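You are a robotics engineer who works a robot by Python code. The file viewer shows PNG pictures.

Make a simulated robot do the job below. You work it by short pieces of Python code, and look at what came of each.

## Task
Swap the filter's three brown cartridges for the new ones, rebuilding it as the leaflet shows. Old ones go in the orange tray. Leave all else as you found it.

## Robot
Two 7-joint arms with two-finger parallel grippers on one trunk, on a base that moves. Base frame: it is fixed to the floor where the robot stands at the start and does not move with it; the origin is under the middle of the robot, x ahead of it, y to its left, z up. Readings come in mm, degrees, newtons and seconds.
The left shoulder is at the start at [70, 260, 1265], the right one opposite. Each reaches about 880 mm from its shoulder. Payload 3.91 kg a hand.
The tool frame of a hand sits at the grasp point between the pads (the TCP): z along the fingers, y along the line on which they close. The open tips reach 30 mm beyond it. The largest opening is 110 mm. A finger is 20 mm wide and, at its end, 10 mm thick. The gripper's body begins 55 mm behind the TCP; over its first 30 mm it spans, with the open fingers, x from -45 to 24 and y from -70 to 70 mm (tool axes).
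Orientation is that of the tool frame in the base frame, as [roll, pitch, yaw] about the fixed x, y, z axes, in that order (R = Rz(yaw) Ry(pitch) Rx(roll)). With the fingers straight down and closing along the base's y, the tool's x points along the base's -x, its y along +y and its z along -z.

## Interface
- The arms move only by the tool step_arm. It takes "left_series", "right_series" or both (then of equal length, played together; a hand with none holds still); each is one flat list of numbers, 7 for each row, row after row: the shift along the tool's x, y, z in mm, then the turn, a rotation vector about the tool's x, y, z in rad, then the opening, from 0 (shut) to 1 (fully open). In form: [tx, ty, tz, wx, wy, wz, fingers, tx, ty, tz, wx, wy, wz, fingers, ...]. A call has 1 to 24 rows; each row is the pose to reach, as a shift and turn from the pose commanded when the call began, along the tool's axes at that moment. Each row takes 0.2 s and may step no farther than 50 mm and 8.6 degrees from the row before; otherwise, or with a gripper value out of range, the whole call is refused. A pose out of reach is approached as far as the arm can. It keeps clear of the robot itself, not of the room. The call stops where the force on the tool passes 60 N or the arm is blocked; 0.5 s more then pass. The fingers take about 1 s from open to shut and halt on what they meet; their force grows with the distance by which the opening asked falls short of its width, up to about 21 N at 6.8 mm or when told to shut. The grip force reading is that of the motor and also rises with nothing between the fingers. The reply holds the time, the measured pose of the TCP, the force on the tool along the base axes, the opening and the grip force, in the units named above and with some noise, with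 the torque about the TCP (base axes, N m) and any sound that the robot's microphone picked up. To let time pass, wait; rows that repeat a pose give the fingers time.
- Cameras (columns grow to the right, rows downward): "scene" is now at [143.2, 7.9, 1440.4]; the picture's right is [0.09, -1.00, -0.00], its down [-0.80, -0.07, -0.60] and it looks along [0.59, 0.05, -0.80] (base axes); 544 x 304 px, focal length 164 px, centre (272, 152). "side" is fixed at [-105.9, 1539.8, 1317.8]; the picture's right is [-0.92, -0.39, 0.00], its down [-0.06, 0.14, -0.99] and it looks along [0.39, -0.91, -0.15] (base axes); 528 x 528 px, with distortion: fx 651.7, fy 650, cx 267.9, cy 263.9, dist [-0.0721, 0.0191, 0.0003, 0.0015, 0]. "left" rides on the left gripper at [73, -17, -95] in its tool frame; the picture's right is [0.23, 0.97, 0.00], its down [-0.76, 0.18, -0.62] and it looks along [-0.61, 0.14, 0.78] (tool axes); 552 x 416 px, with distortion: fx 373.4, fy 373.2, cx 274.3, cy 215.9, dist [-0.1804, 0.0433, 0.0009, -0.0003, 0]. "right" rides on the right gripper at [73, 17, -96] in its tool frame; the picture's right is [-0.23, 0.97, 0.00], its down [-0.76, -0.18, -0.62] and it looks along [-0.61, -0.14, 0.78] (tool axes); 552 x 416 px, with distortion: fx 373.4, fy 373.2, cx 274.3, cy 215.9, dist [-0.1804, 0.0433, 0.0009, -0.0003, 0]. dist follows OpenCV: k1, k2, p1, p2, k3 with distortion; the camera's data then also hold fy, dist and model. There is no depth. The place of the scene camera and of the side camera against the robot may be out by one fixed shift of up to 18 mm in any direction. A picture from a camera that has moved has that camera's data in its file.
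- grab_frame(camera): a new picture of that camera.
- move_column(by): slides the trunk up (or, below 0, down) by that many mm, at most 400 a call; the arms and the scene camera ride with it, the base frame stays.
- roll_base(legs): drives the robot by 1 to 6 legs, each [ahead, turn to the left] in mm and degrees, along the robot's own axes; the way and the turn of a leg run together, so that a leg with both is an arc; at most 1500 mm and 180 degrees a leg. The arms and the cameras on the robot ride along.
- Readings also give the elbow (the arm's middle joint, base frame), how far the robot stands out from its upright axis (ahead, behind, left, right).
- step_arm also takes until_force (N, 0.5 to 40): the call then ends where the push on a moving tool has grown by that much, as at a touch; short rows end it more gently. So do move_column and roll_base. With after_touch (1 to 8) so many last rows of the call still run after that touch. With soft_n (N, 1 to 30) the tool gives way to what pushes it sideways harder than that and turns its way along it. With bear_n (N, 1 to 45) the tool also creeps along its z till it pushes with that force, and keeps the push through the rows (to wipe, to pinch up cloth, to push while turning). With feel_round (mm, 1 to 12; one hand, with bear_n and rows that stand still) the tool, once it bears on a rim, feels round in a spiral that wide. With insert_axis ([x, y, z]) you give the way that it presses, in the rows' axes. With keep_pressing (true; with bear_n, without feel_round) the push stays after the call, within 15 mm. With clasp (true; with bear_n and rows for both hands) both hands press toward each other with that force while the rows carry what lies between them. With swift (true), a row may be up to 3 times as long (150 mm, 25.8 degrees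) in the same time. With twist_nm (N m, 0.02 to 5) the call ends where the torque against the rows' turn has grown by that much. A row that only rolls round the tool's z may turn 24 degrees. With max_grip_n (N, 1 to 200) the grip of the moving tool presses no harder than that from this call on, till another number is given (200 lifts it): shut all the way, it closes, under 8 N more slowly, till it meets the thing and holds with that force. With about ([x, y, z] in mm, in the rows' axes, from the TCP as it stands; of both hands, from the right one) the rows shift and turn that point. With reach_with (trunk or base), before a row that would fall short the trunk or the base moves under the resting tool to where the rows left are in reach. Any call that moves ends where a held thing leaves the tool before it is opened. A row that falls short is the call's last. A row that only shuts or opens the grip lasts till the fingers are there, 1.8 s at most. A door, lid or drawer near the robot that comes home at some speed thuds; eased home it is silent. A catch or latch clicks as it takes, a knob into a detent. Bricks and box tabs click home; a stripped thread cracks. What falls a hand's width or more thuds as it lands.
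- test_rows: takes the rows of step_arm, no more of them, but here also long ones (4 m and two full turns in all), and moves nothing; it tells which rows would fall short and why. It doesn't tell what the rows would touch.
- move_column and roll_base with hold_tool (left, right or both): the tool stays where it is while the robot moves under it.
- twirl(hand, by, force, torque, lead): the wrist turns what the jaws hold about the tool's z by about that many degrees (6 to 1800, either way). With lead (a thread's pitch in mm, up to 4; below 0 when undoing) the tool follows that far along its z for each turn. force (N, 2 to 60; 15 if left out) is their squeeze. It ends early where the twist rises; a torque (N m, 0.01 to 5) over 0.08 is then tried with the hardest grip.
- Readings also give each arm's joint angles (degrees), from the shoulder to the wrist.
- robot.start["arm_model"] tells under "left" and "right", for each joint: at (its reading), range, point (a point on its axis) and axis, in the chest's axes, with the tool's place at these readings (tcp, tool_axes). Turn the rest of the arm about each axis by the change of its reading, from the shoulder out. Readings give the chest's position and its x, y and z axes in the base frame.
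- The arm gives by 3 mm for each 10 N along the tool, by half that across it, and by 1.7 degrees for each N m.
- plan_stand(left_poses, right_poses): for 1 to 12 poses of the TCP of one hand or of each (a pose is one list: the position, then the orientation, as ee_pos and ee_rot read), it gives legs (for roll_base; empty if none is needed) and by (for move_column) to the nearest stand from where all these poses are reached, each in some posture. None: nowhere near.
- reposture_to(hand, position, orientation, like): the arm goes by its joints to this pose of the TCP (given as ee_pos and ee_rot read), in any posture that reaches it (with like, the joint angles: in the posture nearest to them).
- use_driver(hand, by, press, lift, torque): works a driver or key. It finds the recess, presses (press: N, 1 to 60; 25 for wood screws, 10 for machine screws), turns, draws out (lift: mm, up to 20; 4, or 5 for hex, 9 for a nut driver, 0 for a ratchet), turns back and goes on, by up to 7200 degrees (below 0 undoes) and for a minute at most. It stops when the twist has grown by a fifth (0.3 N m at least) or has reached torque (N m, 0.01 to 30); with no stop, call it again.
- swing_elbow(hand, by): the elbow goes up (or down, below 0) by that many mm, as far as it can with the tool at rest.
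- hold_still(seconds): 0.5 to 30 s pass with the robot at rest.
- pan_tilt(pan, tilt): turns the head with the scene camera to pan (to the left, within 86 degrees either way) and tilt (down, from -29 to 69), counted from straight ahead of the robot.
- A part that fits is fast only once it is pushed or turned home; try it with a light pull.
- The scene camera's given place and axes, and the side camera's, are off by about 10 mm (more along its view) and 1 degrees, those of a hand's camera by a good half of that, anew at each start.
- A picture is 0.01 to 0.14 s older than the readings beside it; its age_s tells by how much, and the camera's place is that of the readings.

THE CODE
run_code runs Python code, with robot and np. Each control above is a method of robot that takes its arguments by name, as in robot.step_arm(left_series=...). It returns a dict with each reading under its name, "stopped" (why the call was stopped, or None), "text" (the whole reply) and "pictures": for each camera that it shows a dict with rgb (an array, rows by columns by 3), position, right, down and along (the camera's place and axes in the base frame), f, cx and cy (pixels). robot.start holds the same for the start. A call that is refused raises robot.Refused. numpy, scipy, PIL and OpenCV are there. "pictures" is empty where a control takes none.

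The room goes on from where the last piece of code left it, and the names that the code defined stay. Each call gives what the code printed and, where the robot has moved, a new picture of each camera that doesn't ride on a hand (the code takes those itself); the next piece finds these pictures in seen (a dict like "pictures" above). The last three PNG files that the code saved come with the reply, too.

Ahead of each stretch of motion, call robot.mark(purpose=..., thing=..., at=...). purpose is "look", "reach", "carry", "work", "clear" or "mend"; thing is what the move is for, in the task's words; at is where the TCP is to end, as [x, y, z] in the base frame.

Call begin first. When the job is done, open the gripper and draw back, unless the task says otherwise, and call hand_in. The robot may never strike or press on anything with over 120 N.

Request:
begin()

```text
The code runs in /workdir/runs/start0.
t: 0.0
left_ee_pos: [296.3, 109.0, 1236.8]
left_ee_rot: [179.9, -0.1, -180.0]
left_wrist_force: [0.3, -0.2, 0.1]
left_moment: [0.03, -0.04, -0.03]
left_grip_width: 109.8
left_grasp_force: 0.1
left_joint angles: [133.9, 20.2, -81.9, 137.6, -69.5, 43.5, -141.1]
left_elbow: [332.9, 362.4, 1523.4]
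right_ee_pos: [327.9, -203.9, 1227.8]
right_ee_rot: [179.7, 0.0, -180.0]
right_wrist_force: [0.4, 0.1, -0.5]
right_moment: [0.03, 0.04, 0.0]
right_grip_width: 110.1
right_grasp_force: 0.1
right_joint angles: [134.0, 35.7, -88.2, 140.6, -76.8, 43.3, -159.2]
right_elbow: [301.0, -453.3, 1493.9]
trunk travel left (down, up): [-775.0, 165.0]
robot x, y, heading: [-3.5, -0.6, 0.0]
stands out: [412.0, 284.0, 434.0, 520.0]
chest position: [-0.3, 0.1, 1265.4]
chest axes: [[1.0, 0.0, -0.0001], [0.0, 1.0, 0.0001], [0.0001, -0.0001, 1.0]]
head pan, tilt: [4.9, 53.4]
at 0 s; pictures: scene, side
```

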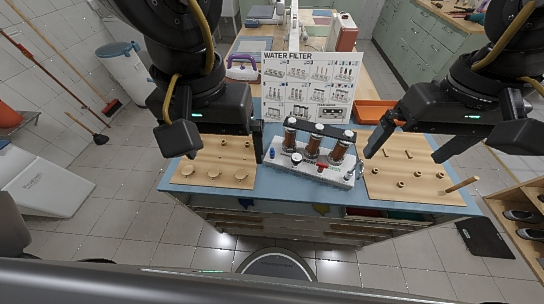

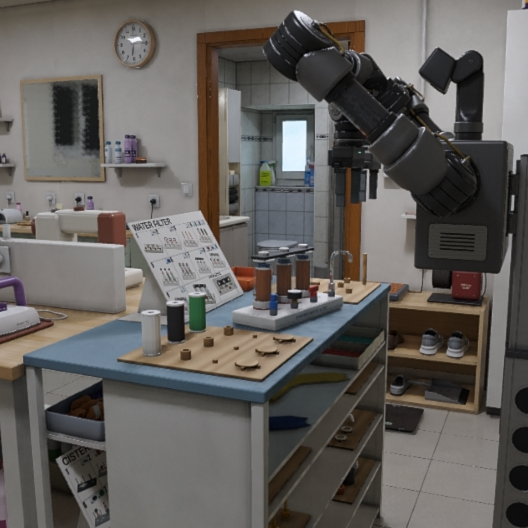

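```python
from PIL import Image
import cv2, json
print(robot.start.keys())
print(robot.start['arm_model'])
def save(p,name,scale=2,crop=None):
    im=Image.fromarray(p['rgb'] if isinstance(p,dict) else p)
    if crop: im=im.crop(crop)
    im=im.resize((int(im.width*scale),int(im.height*scale)),Image.LANCZOS); im.save(name)
L=robot.grab_frame(camera='left'); R=robot.grab_frame(camera='right')
print(L['text']); print({k:v for k,v in L['pictures']['left'].items() if k!='rgb'})
save(L['pictures']['left'],'l.png'); save(R['pictures']['right'],'r.png')
save(robot.start['pictures']['scene'],'s.png',5,(150,30,490,230))
```

```text
dict_keys(['stopped', 'text', 't', 'left_ee_pos', 'left_ee_rot', 'left_wrist_force', 'left_moment', 'left_grip_width', 'left_grasp_force', 'left_joint angles', 'left_elbow', 'right_ee_pos', 'right_ee_rot', 'right_wrist_force', 'right_moment', 'right_grip_width', 'right_grasp_force', 'right_joint angles', 'right_elbow', 'trunk travel left (down, up)', 'robot x, y, heading', 'stands out', 'chest position', 'chest axes', 'head pan, tilt', 'pictures', 'arm_model'])
{'left': {'at': [133.86, 20.15, -81.89, 137.64, -69.54, 43.52, -141.14], 'range': [[-66.0, 170.0], [-23.0, 147.0], [-147.0, 147.0], [2.0, 144.0], [-84.0, 84.0], [-115.0, 115.0], [-172.0, 172.0]], 'point': [[69.8, 187.9, 0.1], [69.8, 260.2, 0.1], [146.7, 299.3, 73.9], [330.5, 361.8, 256.7], [255.2, 143.3, 219.4], [296.7, 109.8, 163.1], [296.7, 109.8, 108.1]], 'axis': [[0.0, -1.0, 0.0001], [-0.693, 0.0, 0.721], [-0.6768, -0.3446, -0.6505], [0.7211, -0.1325, -0.6801], [-0.5655, 0.4546, -0.6881], [0.6271, 0.7789, -0.0008], [0.001, 0.0002, 1.0]], 'slides': [False, False, False, False, False, False, False], 'tcp': [296.5, 109.8, -26.9], 'tool_axes': [[-1.0, -0.0004, 0.001], [-0.0004, 1.0, -0.0002], [-0.001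, -0.0002, -1.0]]}, 'right': {'at': [134.01, 35.72, -88.23, 140.61, -76.76, 43.35, -159.19], 'range': [[-66.0, 170.0], [-23.0, 147.0], [-147.0, 147.0], [2.0, 144.0], [-84.0, 84.0], [-115.0, 115.0], [-172.0, 172.0]], 'point': [[69.8, -187.7, 0.1], [69.8, -260.1, 0.1], [136.1, -326.4, 64.1], [303.1, -455.8, 226.9], [278.0, -223.7, 210.0], [327.9, -204.6, 153.8], [328.0, -204.5, 98.8]], 'axis': [[0.0, -1.0, 0.0001], [0.6949, 0.0, -0.7191], [0.5838, -0.5838, 0.5642], [-0.7076, -0.0251, 0.7062], [0.6782, 0.2567, 0.6886], [-0.3553, 0.9347, 0.0015], [0.0023, 0.0025, -1.0]], 'slides': [False, False, False, False, False, False, False], 'tcp': [328.4, -204.1, -36.2], 'tool_axes': [[-1.0, 0.0, -0.0023], [0.0, 1.0, 0.0025], [0.0023, 0.0025, -1.0]]}}
taken
{'position': array([ 225.4,   91.6, 1334. ]), 'right': array([-2.279e-01,  9.737e-01, -5.000e-04]), 'down': array([0.7618, 0.1786, 0.6226]), 'along': array([ 0.6064,  0.1415, -0.7825]), 'f': 373.4, 'cx': 274.3, 'cy': 215.9, 'fy': 373.2, 'dist': array([-0.1804,  0.0433,  0.0009, -0.0003,  0.    ]), 'model': 'radial', 'age_s': 0.04}
at 0 s; pictures: l.png, r.png, s.png
```

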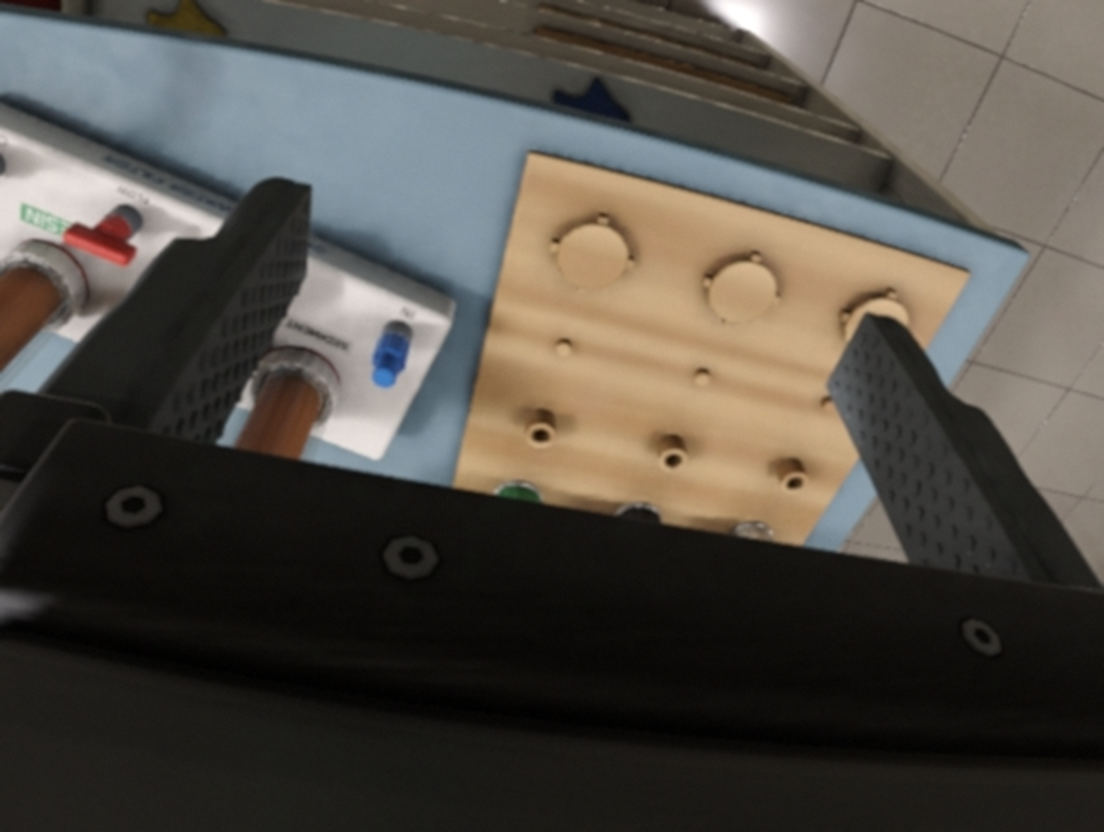

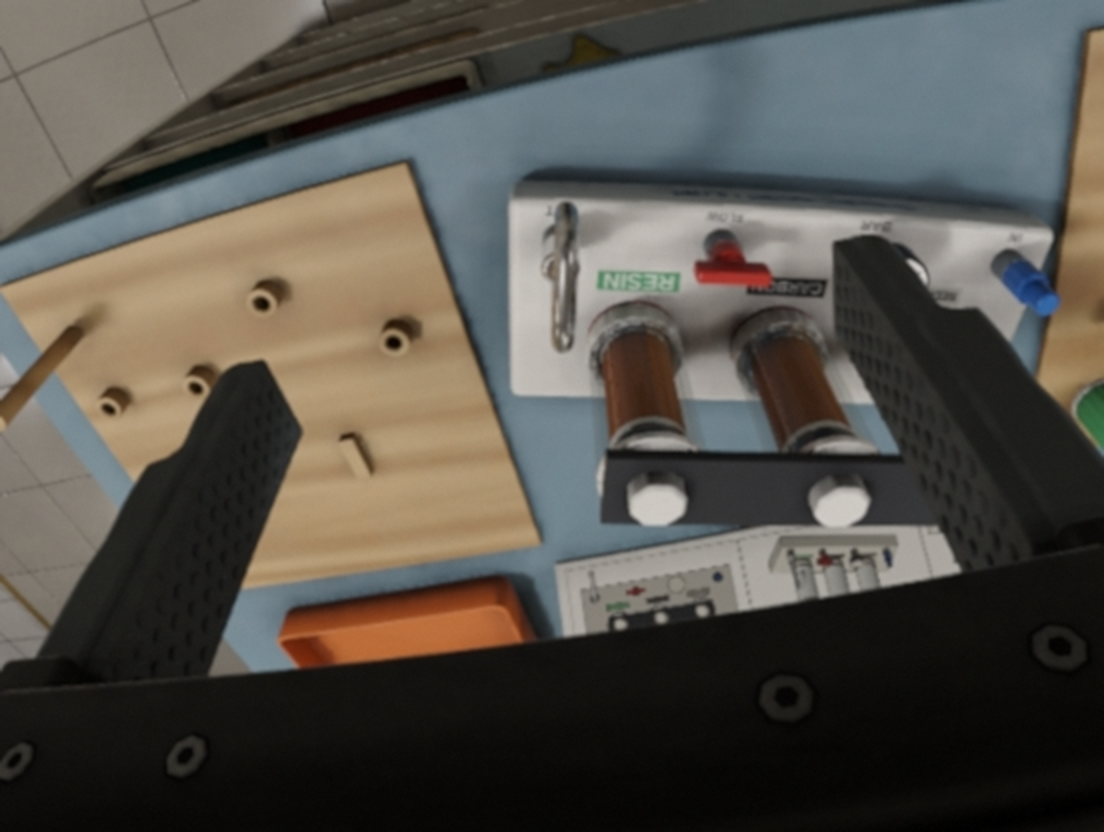

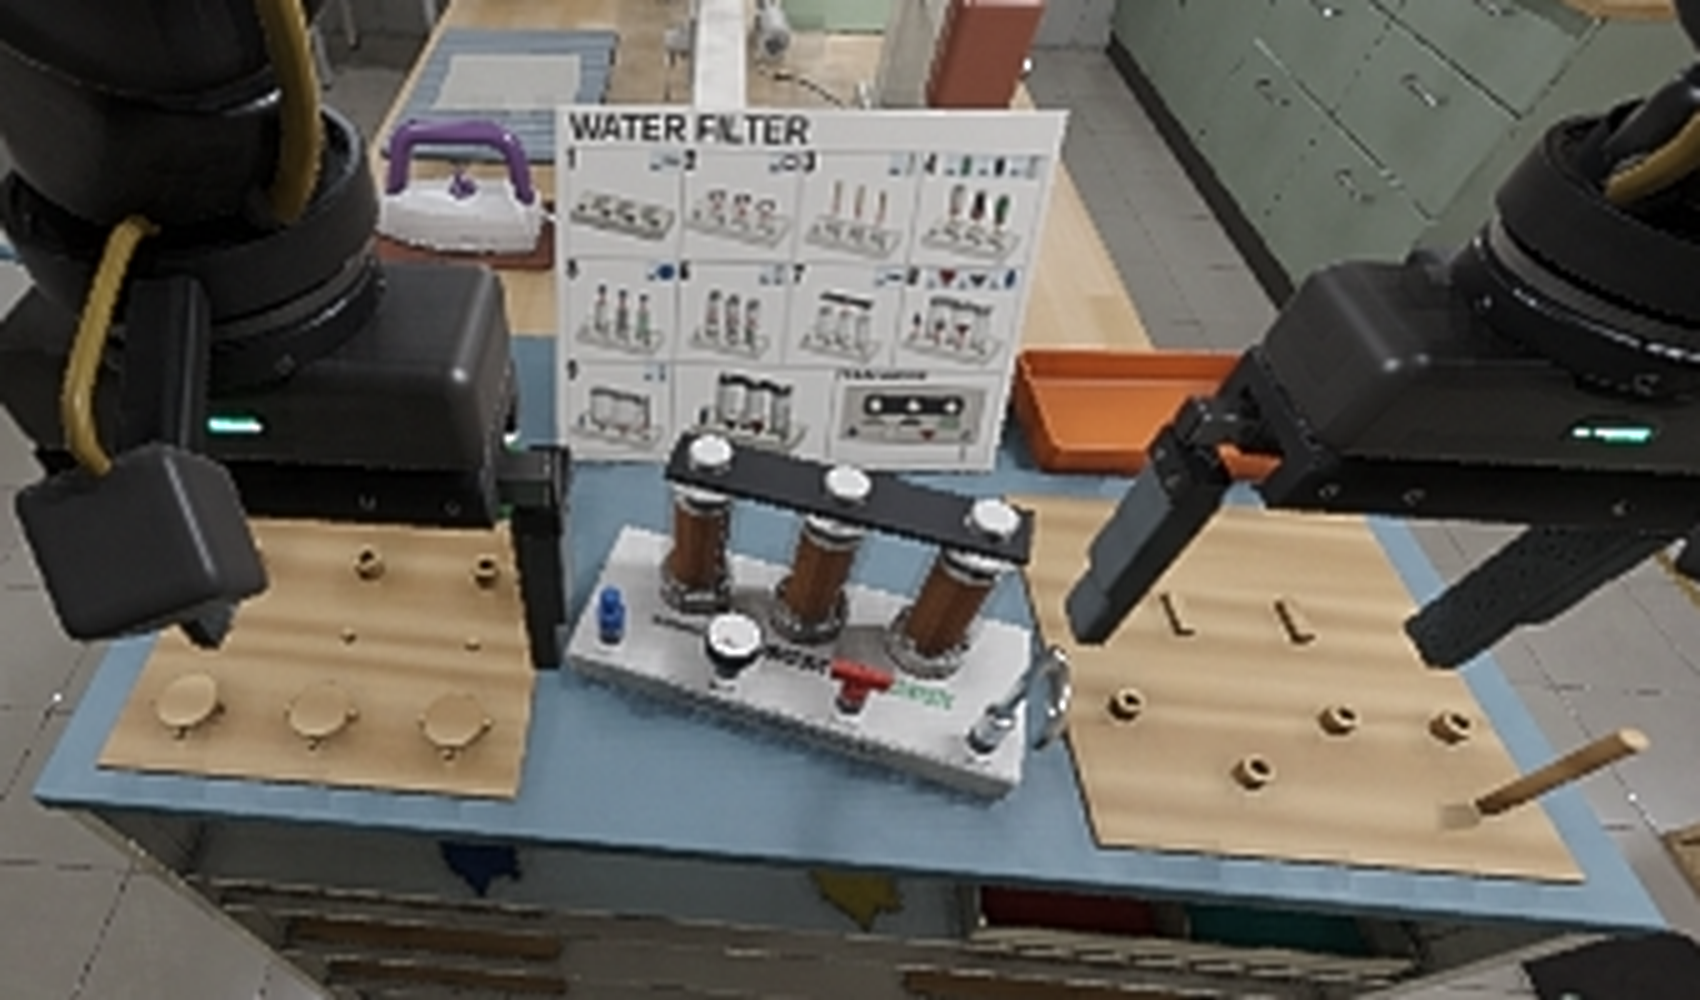

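```python
def grab(cam,n=1):
    ps=[robot.grab_frame(camera=cam)['pictures'][cam] for i in range(n)]
    p=dict(ps[-1]); p['rgb']=np.clip(np.mean([q['rgb'].astype(float) for q in ps],0),0,255).round().astype(np.uint8)
    return p
S0=grab('scene',8); D0=grab('side',8); L0=grab('left',4); R0=grab('right',4)
for p in (S0,D0): print({k:v for k,v in p.items() if k!='rgb'})
save(D0,'d.png',5,(100,190,400,400))
save(D0,'d2.png',10,(220,230,380,340))
save(S0,'s.png',10,(250,45,380,195))
```

```text
{'position': array([ 143.2,    7.9, 1440.4]), 'right': array([ 8.510e-02, -9.964e-01, -1.000e-04]), 'down': array([-0.8004, -0.0683, -0.5956]), 'along': array([ 0.5935,  0.0507, -0.8033]), 'f': 163.9, 'cx': 272.0, 'cy': 152.0, 'age_s': 0.024}
{'position': array([-105.9, 1539.8, 1317.8]), 'right': array([-0.9206, -0.3905,  0.    ]), 'down': array([-0.0605,  0.1426, -0.9879]), 'along': array([ 0.3858, -0.9095, -0.1548]), 'f': 651.7, 'cx': 267.9, 'cy': 263.9, 'fy': 650.0, 'dist': array([-0.0721,  0.0191,  0.0003,  0.0015,  0.    ]), 'model': 'radial', 'age_s': 0.114}
at 0 s; pictures: d.png, d2.png, s.png
```

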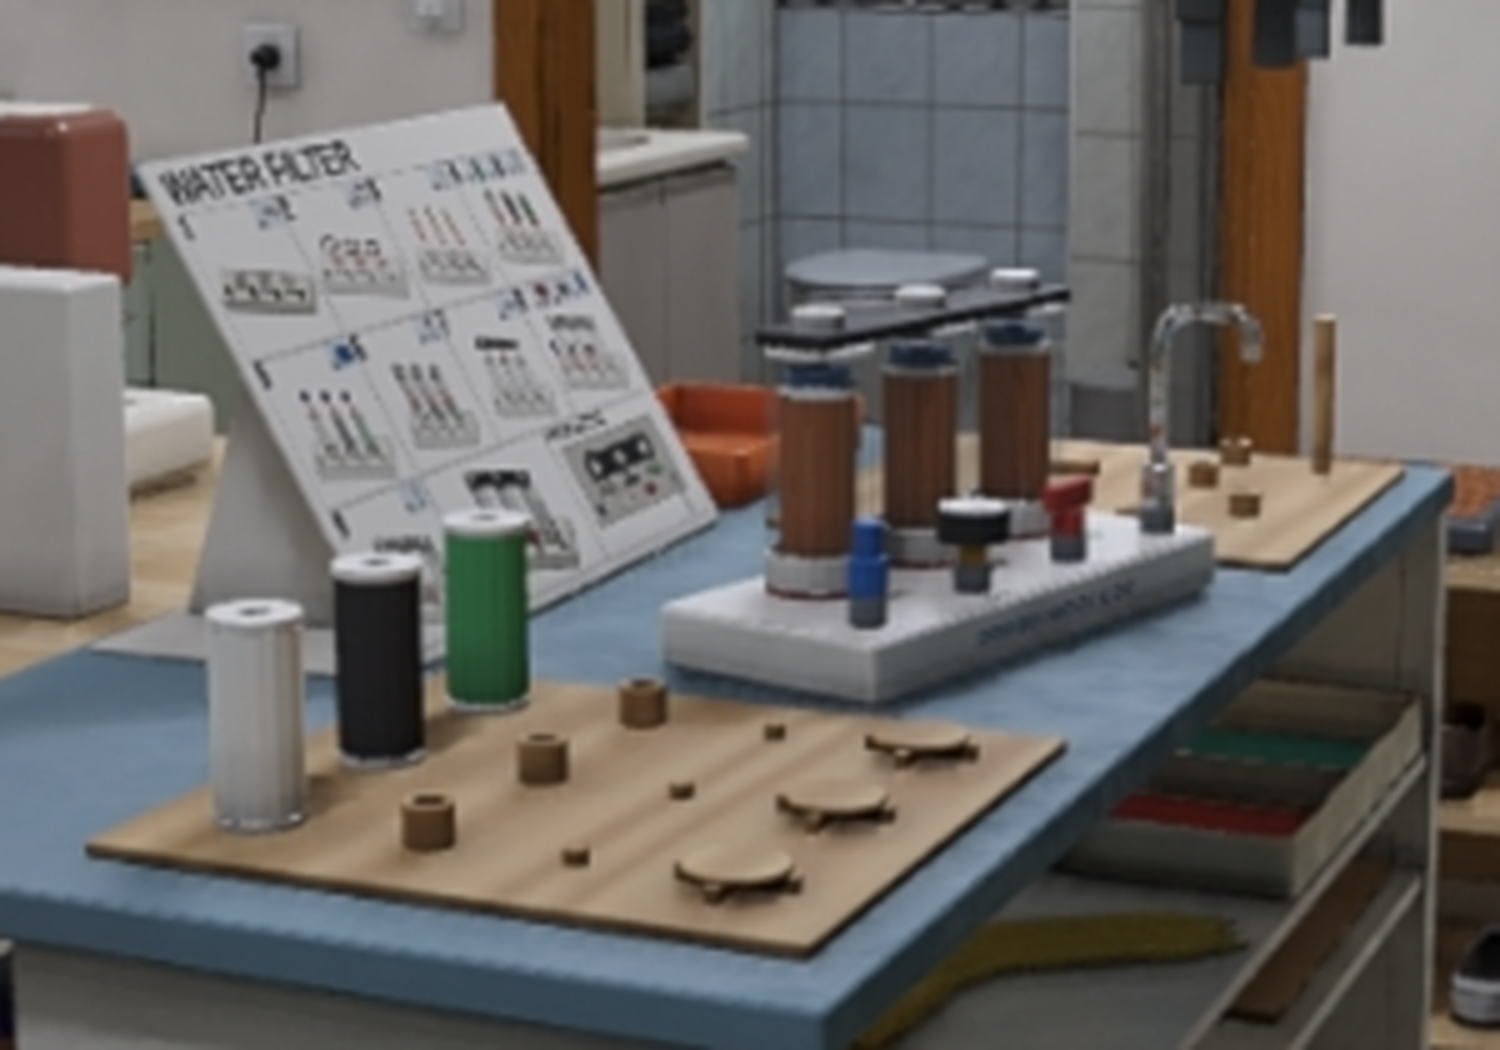

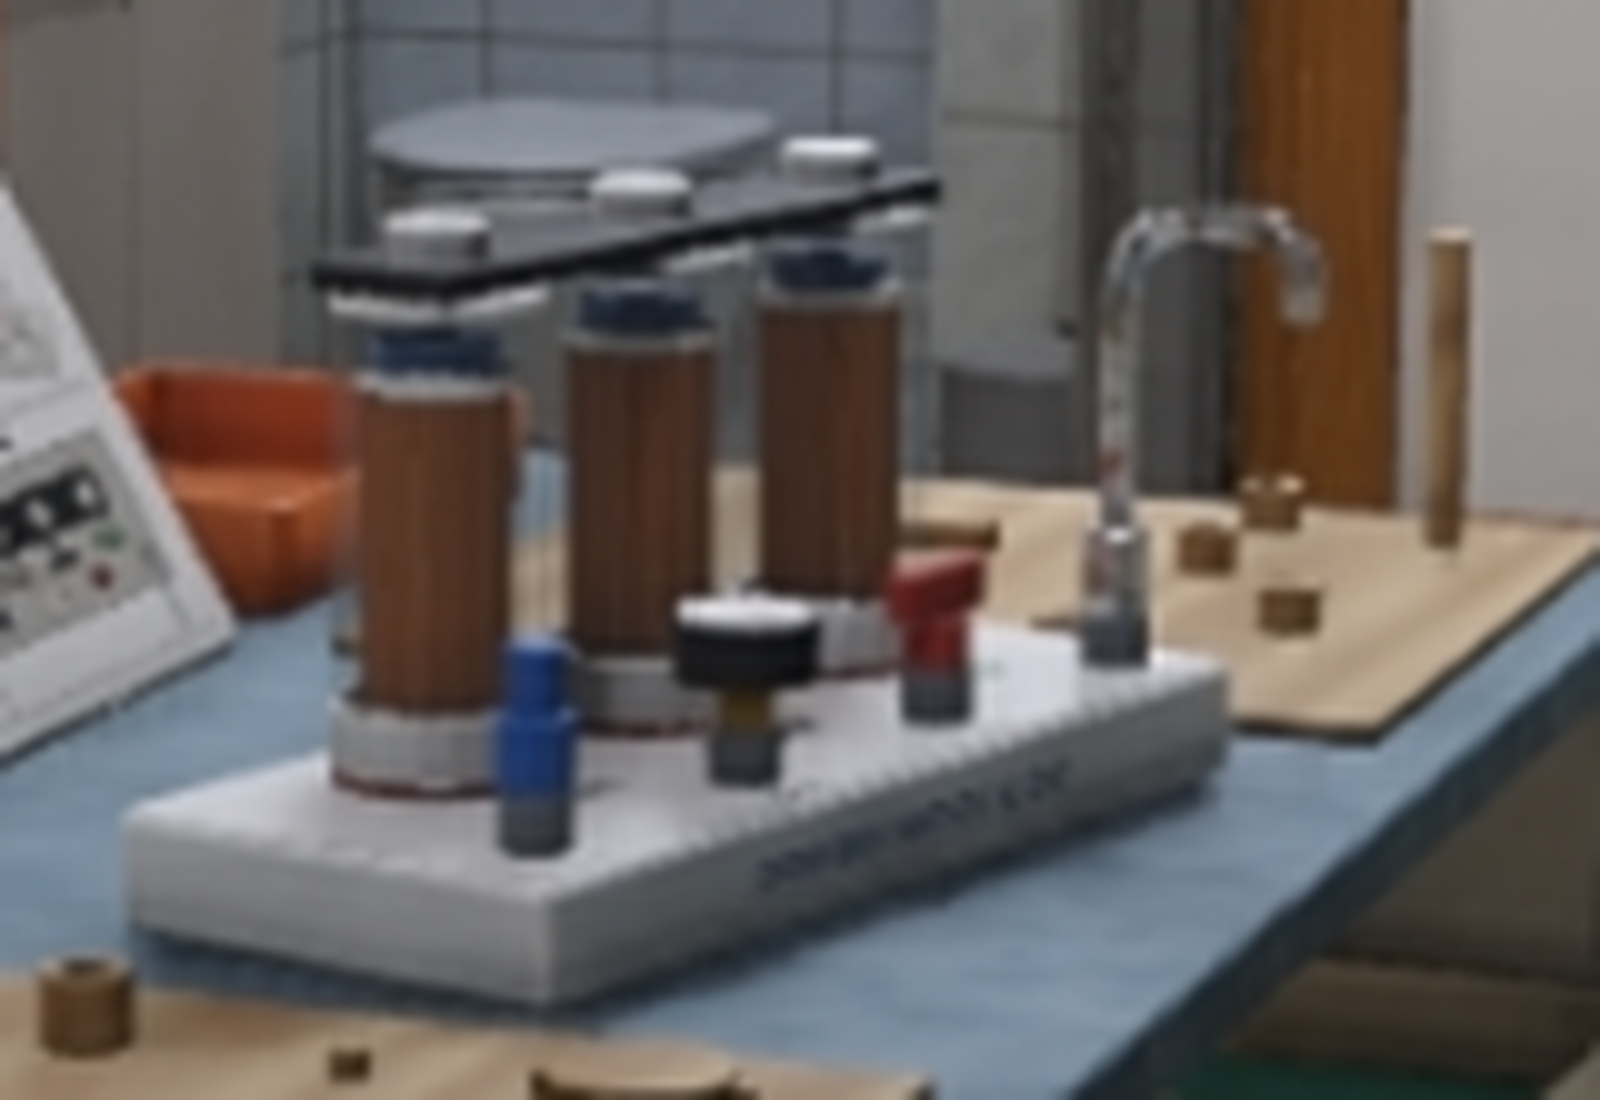

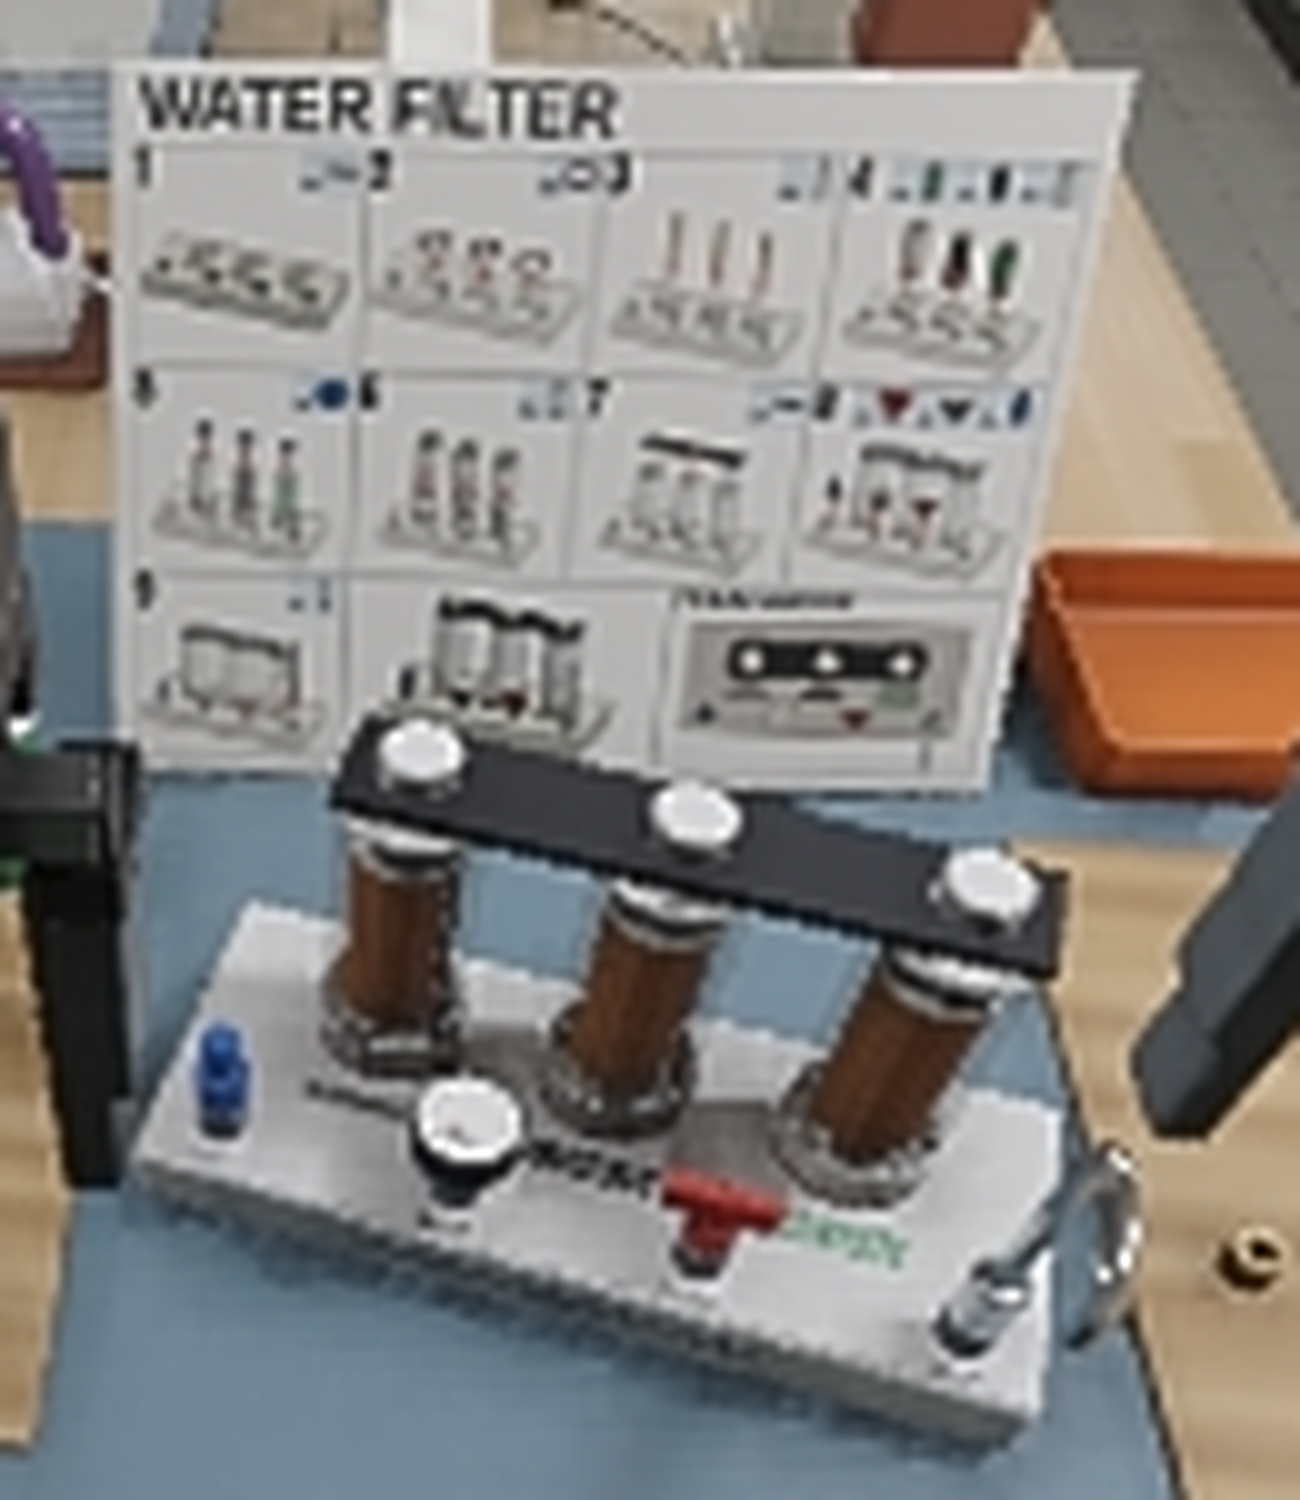

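```python
from scipy.spatial.transform import Rotation as Rot
np.set_printoptions(precision=1,suppress=True,linewidth=150)
def camR(p): 
    M=np.array([p['right'],p['down'],p['along']],float)
    U,_,Vt=np.linalg.svd(M); return U@Vt
def camK(p): return np.array([[p['f'],0,p['cx']],[0,p.get('fy',p['f']),p['cy']],[0,0,1.]])
def camD(p): return np.array(p.get('dist',np.zeros(5)),float)
def proj(p,X):
    X=np.atleast_2d(np.array(X,float)); Xc=(X-p['position'])@camR(p).T
    x=Xc[:,0]/Xc[:,2]; y=Xc[:,1]/Xc[:,2]; k1,k2,p1,p2,k3=camD(p); r2=x*x+y*y
    f=1+k1*r2+k2*r2**2+k3*r2**3
    xd=x*f+2*p1*x*y+p2*(r2+2*x*x); yd=y*f+p1*(r2+2*y*y)+2*p2*x*y
    K=camK(p); return np.stack([K[0,0]*xd+K[0,2],K[1,1]*yd+K[1,2]],1)
def ray(p,uv):
    n=cv2.undistortPointsIter(np.array([[uv]],float),camK(p),camD(p),None,None,(3,50,1e-9))[0,0]
    d=camR(p).T@np.array([n[0],n[1],1]); return np.array(p['position'],float),d/np.linalg.norm(d)
def onz(p,uv,z):
    o,d=ray(p,uv); return o+d*(z-o[2])/d[2]
def tri(*obs):
    A=np.zeros((3,3)); b=np.zeros(3); rs=[ray(p,uv) for p,uv in obs]
    for o,d in rs:
        M=np.eye(3)-np.outer(d,d); A+=M; b+=M@o
    X=np.linalg.solve(A,b)
    return X,np.array([np.linalg.norm(np.cross(X-o,d)) for o,d in rs])
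def cr(x,y,s,x0,y0): return (x0+x/s-0.5,y0+y/s-0.5)
s5=lambda x,y:(S0,cr(x,y,5,150,30)); s10=lambda x,y:(S0,cr(x,y,10,250,45))
d5=lambda x,y:(D0,cr(x,y,5,100,190)); d10=lambda x,y:(D0,cr(x,y,10,220,230))
l2=lambda x,y:(L0,cr(x,y,2,0,0)); r2=lambda x,y:(R0,cr(x,y,2,0,0))
print('knob1',tri(s10(421,750),d10(435,220)))
print('knob2',tri(s10(696,815),d10(640,182),r2(840,505)))
print('knob3',tri(s10(990,884),d10(830,147),r2(657,503)))
print('inlet top',tri(s10(220,1035),d10(536,642),r2(1047,303),l2(385,378)))
print('inlet top LR',tri(r2(1047,303),l2(385,378)))
print('base corner FL',tri(s10(130,1160),d10(550,893),l2(455,300),r2(1055,232)))
print('base corner FL LR',tri(l2(455,300),r2(1055,232)))
print('board FR', tri(s5(518,797),d5(1065,742),l2(528,152),r2(1088,28)), tri(l2(528,152),r2(1088,28)))
print('board FL', tri(s5(100,766),d5(808,947),l2(970,270)))
print('leaf TL',tri(s5(556,105),d5(133,163)),'TR',tri(s5(1068,111),d5(500,103)),'BR',tri(s5(995,470),d5(718,520),r2(557,563)))
print('post top',tri(s5(1632,740),d5(1325,316)))
```

```text
knob1 (array([ 562.1,  -19.9, 1077.4]), array([10.2, 10.2]))
knob2 (array([ 535. , -106.3, 1076. ]), array([ 6.7, 14.2,  7.8]))
knob3 (array([ 510.9, -193.3, 1077.2]), array([ 6.2, 14.2,  8.1]))
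inlet top (array([500.5,  47.2, 978.6]), array([ 7. , 15.4,  2.5, 15.2]))
inlet top LR (array([500.6,  51.9, 964.4]), array([5.9, 5.9]))
base corner FL (array([480.2,  79.8, 923.4]), array([ 7.2, 17.1, 23.1,  4.3]))
base corner FL LR (array([476.8,  84.1, 910.6]), array([13.4, 13.4]))
board FR (array([374.3, 103.8, 896.5]), array([ 9.2, 13. , 13.8,  3.4])) (array([370.5, 111.1, 881.9]), array([4.2, 4.2]))
board FL (array([375.7, 414.2, 892.4]), array([ 9. , 10.6, 13.4]))
leaf TL (array([ 894.6,  121.2, 1151.9]), array([12.1, 12.1])) TR (array([ 908. , -300.6, 1155.4]), array([11.2, 11.2])) BR (array([ 746.9, -297.6,  896.3]), array([ 8. , 14.2, 12.4]))
post top (array([ 426.9, -562.9, 1015.9]), array([10., 10.]))
at 0 s; pictures: none, as the robot has not moved
```

```python
def Rm(rpy): return Rot.from_euler('xyz',rpy,degrees=True).as_matrix()
def rpy(R): return Rot.from_matrix(R).as_euler('xyz',degrees=True)
RD=np.diag([-1.,1,-1])
def ori(yaw=0,pitch=0,roll=0):
    # fingers down; yaw about base z; pitch>0 tilts the fingers forward (before yaw); roll>0 tilts fingers to the left
    return Rot.from_euler('z',yaw,degrees=True).as_matrix()@Rot.from_euler('y',-pitch,degrees=True).as_matrix()@Rot.from_euler('x',roll,degrees=True).as_matrix()@RD
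ST=dict(robot.start)
def upd(r):
    for k,v in r.items():
        if k not in('pictures',): ST[k]=v
    return r
def pose(h): return np.array(ST[h+'_ee_pos'],float),Rm(ST[h+'_ee_rot'])
GR={'left':1.0,'right':1.0}
MOUNT={}
for h,p in (('left',L0),('right',R0)):
    t,Rt=pose(h); MOUNT[h]=(Rt.T@(p['position']-t),camR(p)@Rt); print(h,MOUNT[h][0],(MOUNT[h][1]*1000))
def fake(h,t,Rt):
    p=dict(L0 if h=='left' else R0); c,M=MOUNT[h]; p['position']=t+Rt@c; A=M@Rt.T
    p['right'],p['down'],p['along']=A; return p
def torows(h,poses,start=None):
    t0,R0_=start if start else pose(h); out=[]
    for t,Rr,g in poses:
        out+=list(R0_.T@(np.array(t,float)-t0))+list(Rot.from_matrix(R0_.T@Rr).as_rotvec())+[float(np.clip(g,0,1))]
    return [float(x) for x in out]
def test(h,poses):
    return robot.test_rows(**{h+'_series':torows(h,poses)})['text']
TL,TR,BR=np.array([894.6,121,1150]),np.array([908,-300,1150]),np.array([747,-298,890.]); BL=BR+TL-TR
def preview(t,Rt,name):
    p=fake('right',np.array(t,float),Rt); im=R0['rgb'].copy(); m=im.max(2)>70; im[m]=200
    for i in range(5):
        a=TL+(TR-TL)*i/4; b=BL+(BR-BL)*i/4; cv2.polylines(im,[proj(p,np.linspace(a,b,10)).astype(np.int32)],False,(255,0,0))
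    for s in (0,.1,.4,.7,1):
        a=TL+(BL-TL)*s; b=TR+(BR-TR)*s; cv2.polylines(im,[proj(p,np.linspace(a,b,10)).astype(np.int32)],False,(0,0,255))
    return im
ims=[preview(t,ori(*o),'') for t,o in (([600,-90,1200],(5,30)),([600,-90,1200],(5,40)),([560,-110,1190],(10,35)),([640,-80,1180],(5,35)))]
save(np.vstack([np.hstack(ims[:2]),np.hstack(ims[2:])]),'p.png',1)
print(test('right',[([600,-90,1200],ori(5,35),1),([545,-65,1065],ori(-106),1)]))
print(test('right',[([545,-65,1065],ori(74),1)]))
print(test('left',[([545,-65,1065],ori(-106),1)]))
```

```text
left [ 71.1 -17.2 -97.1] [[ 227.9  973.7    2.6]
 [-760.7  179.7 -623.7]
 [-607.7  140.1  781.7]]
right [ 71.9  16.3 -95.5] [[-228.4  973.6    2. ]
 [-759.8 -177.  -625.6]
 [-608.7 -144.4  780.2]]
every row is in reach
right hand would fall short: row 1 (row 1: joint 5, 7 at its end (1 is at the shoulder); short by 260.0 mm and 64.0 degrees; another posture of the arm reaches the last pose; with reach_with the robot looks for a place from which the rows are in reach)
left hand would fall short: row 1 (row 1: joint 3, 7 at its end (1 is at the shoulder); short by 260.0 mm and 79.0 degrees; another posture of the arm reaches the last pose; with reach_with the robot looks for a place from which the rows are in reach)
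at 0 s; pictures: scene, side, p.png
```

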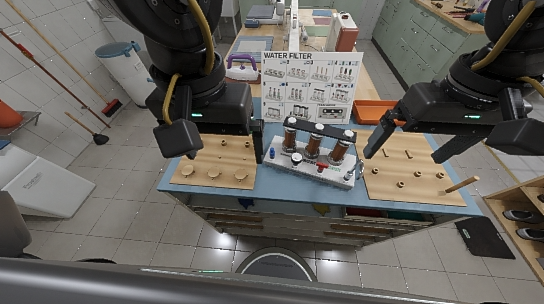

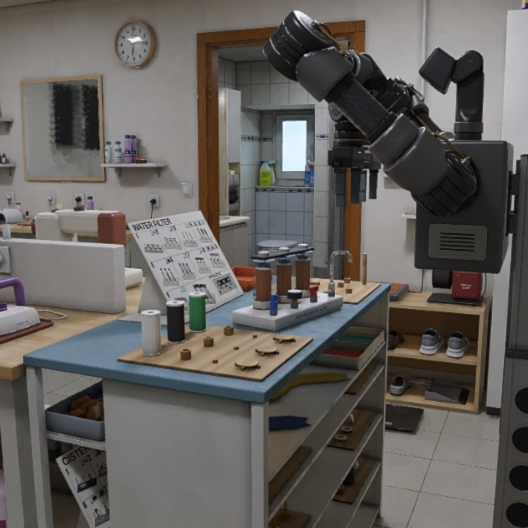

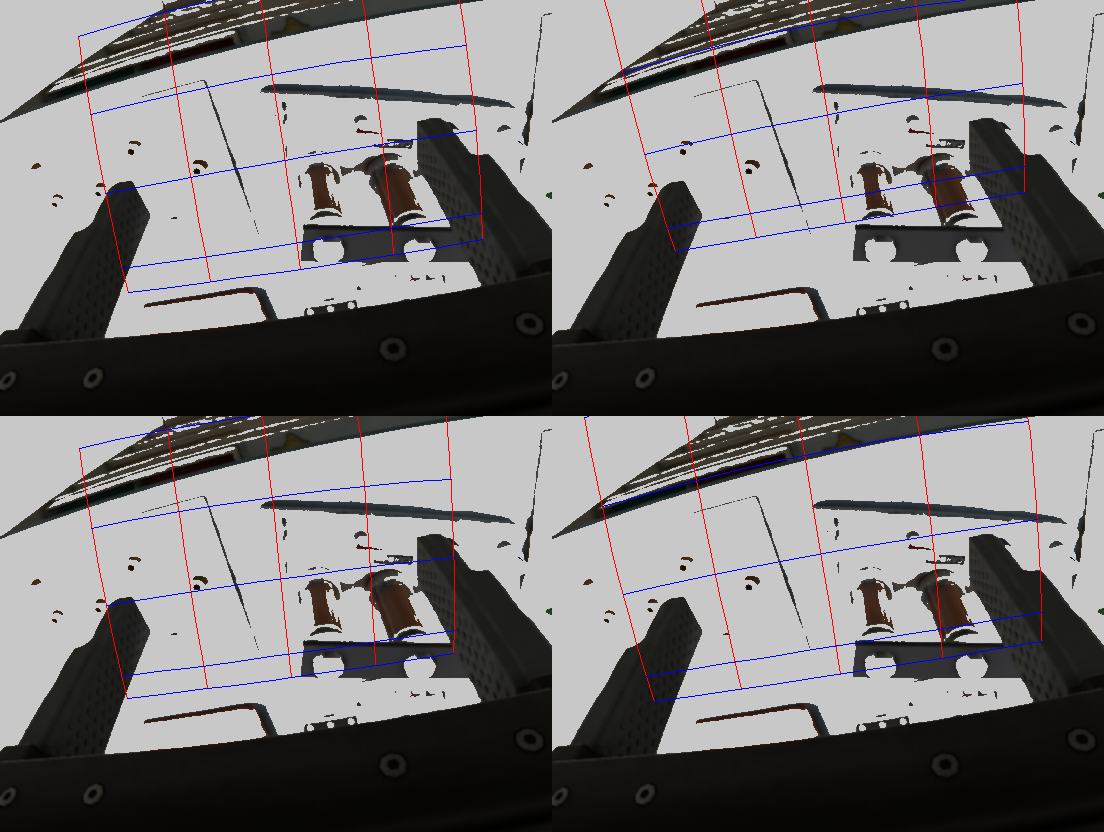

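```python
from scipy.spatial.transform import Slerp
def plan(h,wps,v=200,w=38,win=0.4,start=None,n=None):
    """wps: list of (pos,R or None,grip or None[,speed]); returns poses each 0.2 s"""
    t0,R0_=start if start else pose(h)
    P=[t0];Rs=[R0_];G=[GR[h]];T=[0]
    for wp in wps:
        p=np.array(wp[0],float); Rr=wp[1] if len(wp)>1 and wp[1] is not None else Rs[-1]
        g=wp[2] if len(wp)>2 and wp[2] is not None else G[-1]; vv=wp[3] if len(wp)>3 else v
        a=np.degrees(Rot.from_matrix(Rs[-1].T@Rr).magnitude())
        T.append(T[-1]+max(np.linalg.norm(p-P[-1])/vv,a/w,0.05)); P.append(p);Rs.append(Rr);G.append(g)
    T=np.array(T);P=np.array(P); N=n or int(np.ceil((T[-1]+win)/0.2-1e-6)); T*=max(N*0.2-win,0.05)/T[-1]
    sl=Slerp(T,Rot.from_matrix(Rs)); out=[]
    for k in range(1,N+1):
        ts=np.clip(np.linspace(k*0.2-win,k*0.2,15),0,T[-1])
        out.append((np.array([np.interp(ts,T,P[:,i]).mean() for i in range(3)]),sl(ts).mean().as_matrix(),float(np.interp(min(k*0.2,T[-1]),T,G))))
    out[-1]=(P[-1],Rs[-1],G[-1])
    return out
def brief(r,hs):
    for h in hs:
        t,Rr=pose(h); E=Rr@RD.T; e=Rot.from_matrix(E).as_euler('xyz',degrees=True)
        print(h,'pos',t,'rpy',e,'F',r[h+'_wrist_force'],'M',r[h+'_moment'],'w',r[h+'_grip_width'],'gf',r[h+'_grasp_force'],'q',r[h+'_joint angles'])
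    extra=[l for l in r['text'].split('\n') if not l.startswith(('t:','left_','right_','trunk travel','robot x','stands out','chest','head pan'))]
    print('  t',r['t'],'chest z',r['chest position'][2],'stopped:',r['stopped'],extra)
def run(paths,quiet=False,**kw):
    N=max(len(p) for p in paths.values()); paths={h:p+[p[-1]]*(N-len(p)) for h,p in paths.items()}
    nch=int(np.ceil(N/24)); b=np.linspace(0,N,nch+1).round().astype(int)
    for i in range(nch):
        r=upd(robot.step_arm(**{h+'_series':torows(h,p[b[i]:b[i+1]]) for h,p in paths.items()},**kw))
        for h,p in paths.items(): GR[h]=p[b[i+1]-1][2]
        if r['stopped']: break
    if not quiet or r['stopped']: brief(r,paths.keys())
    return r
def go(h,wps,v=200,w=38,win=0.4,hold=0,**kw):
    p=plan(h,wps,v,w,win); return run({h:p+[p[-1]]*hold},**kw)
PICS={}
def snap(cam,name,n=3):
    p=grab(cam,n); p['cam']=cam
    if cam in GR: p['tool']=pose(cam); p['w']=ST[cam+'_grip_width']
    PICS[name]=p; return p
for nm,p,c in (('S0',S0,'scene'),('D0',D0,'side'),('L0',L0,'left'),('R0',R0,'right')):
    p['cam']=c; PICS[nm]=p
    if c in GR: p['tool']=pose(c); p['w']=110
robot.mark(purpose='look',thing='leaflet',at=[620,-85,1190])
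r=go('right',[([620,-85,1190],ori(5,30),1)])
print(r['text'])
R1=snap('right','R1',5)
def rectify(p,TL,TR,BL,name,s=3.5):
    W=int(np.linalg.norm(TR-TL)*s);H=int(np.linalg.norm(BL-TL)*s)
    u,v=np.meshgrid(np.linspace(-.04,1.04,W),np.linspace(-.04,1.04,H))
    X=TL+u[...,None]*(TR-TL)+v[...,None]*(BL-TL); uv=proj(p,X.reshape(-1,3)).reshape(H,W,2).astype(np.float32)
    im=cv2.remap(p['rgb'],uv[...,0],uv[...,1],cv2.INTER_CUBIC); Image.fromarray(im).save(name); return im
save(R1,'r.png',2); leaf=rectify(R1,TL,TR,BL,'leaf.png',4)
```

```text
right pos [ 564.9 -106.8 1197.2] rpy [  0.2 -24.6   3.3] F [0.1, -0.6, -0.1] M [-0.01, -0.01, -0.06] w 110.1 gf 0.1 q [147.1, 0.1, -146.6, 108.2, -27.5, 16.7, -172.4]
  t 2.4 chest z 1265.1 stopped: None ['right hand out of reach, approached as far as the arm can: row 8 (row 8: joint 3, 7 at its end (1 is at the shoulder); short by 21.0 mm and 2.0 degrees)', "right joints allow a turn about the tool's z of: [360.0, 0.0]"]
t: 2.4
left_ee_pos: [296.2, 108.6, 1236.8]
left_ee_rot: [179.9, -0.1, -180.0]
left_wrist_force: [-0.6, 0.1, 0.4]
left_moment: [0.02, 0.02, 0.03]
left_grip_width: 109.8
left_grasp_force: 0.1
left_joint angles: [133.9, 20.1, -81.9, 137.6, -69.6, 43.5, -141.2]
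left_elbow: [333.8, 362.6, 1519.9]
right_ee_pos: [564.9, -106.8, 1197.2]
right_ee_rot: [179.8, 24.6, -176.7]
right_wrist_force: [0.1, -0.6, -0.1]
right_moment: [-0.01, -0.01, -0.06]
right_grip_width: 110.1
right_grasp_force: 0.1
right_joint angles: [147.1, 0.1, -146.6, 108.2, -27.5, 16.7, -172.4]
right_elbow: [295.8, -243.0, 1569.4]
right hand out of reach, approached as far as the arm can: row 8 (row 8: joint 3, 7 at its end (1 is at the shoulder); short by 21.0 mm and 2.0 degrees)
right joints allow a turn about the tool's z of: [360.0, 0.0]
trunk travel left (down, up): [-775.0, 165.0]
robot x, y, heading: [-3.5, -0.6, 0.0]
stands out: [590.0, 284.0, 434.0, 328.0]
chest position: [-0.6, -0.2, 1265.1]
chest axes: [[1.0, -0.0001, 0.0001], [0.0001, 1.0, 0.0003], [-0.0001, -0.0003, 1.0]]
head pan, tilt: [4.9, 53.4]
at 2 s; pictures: scene, side, r.png, leaf.png
```

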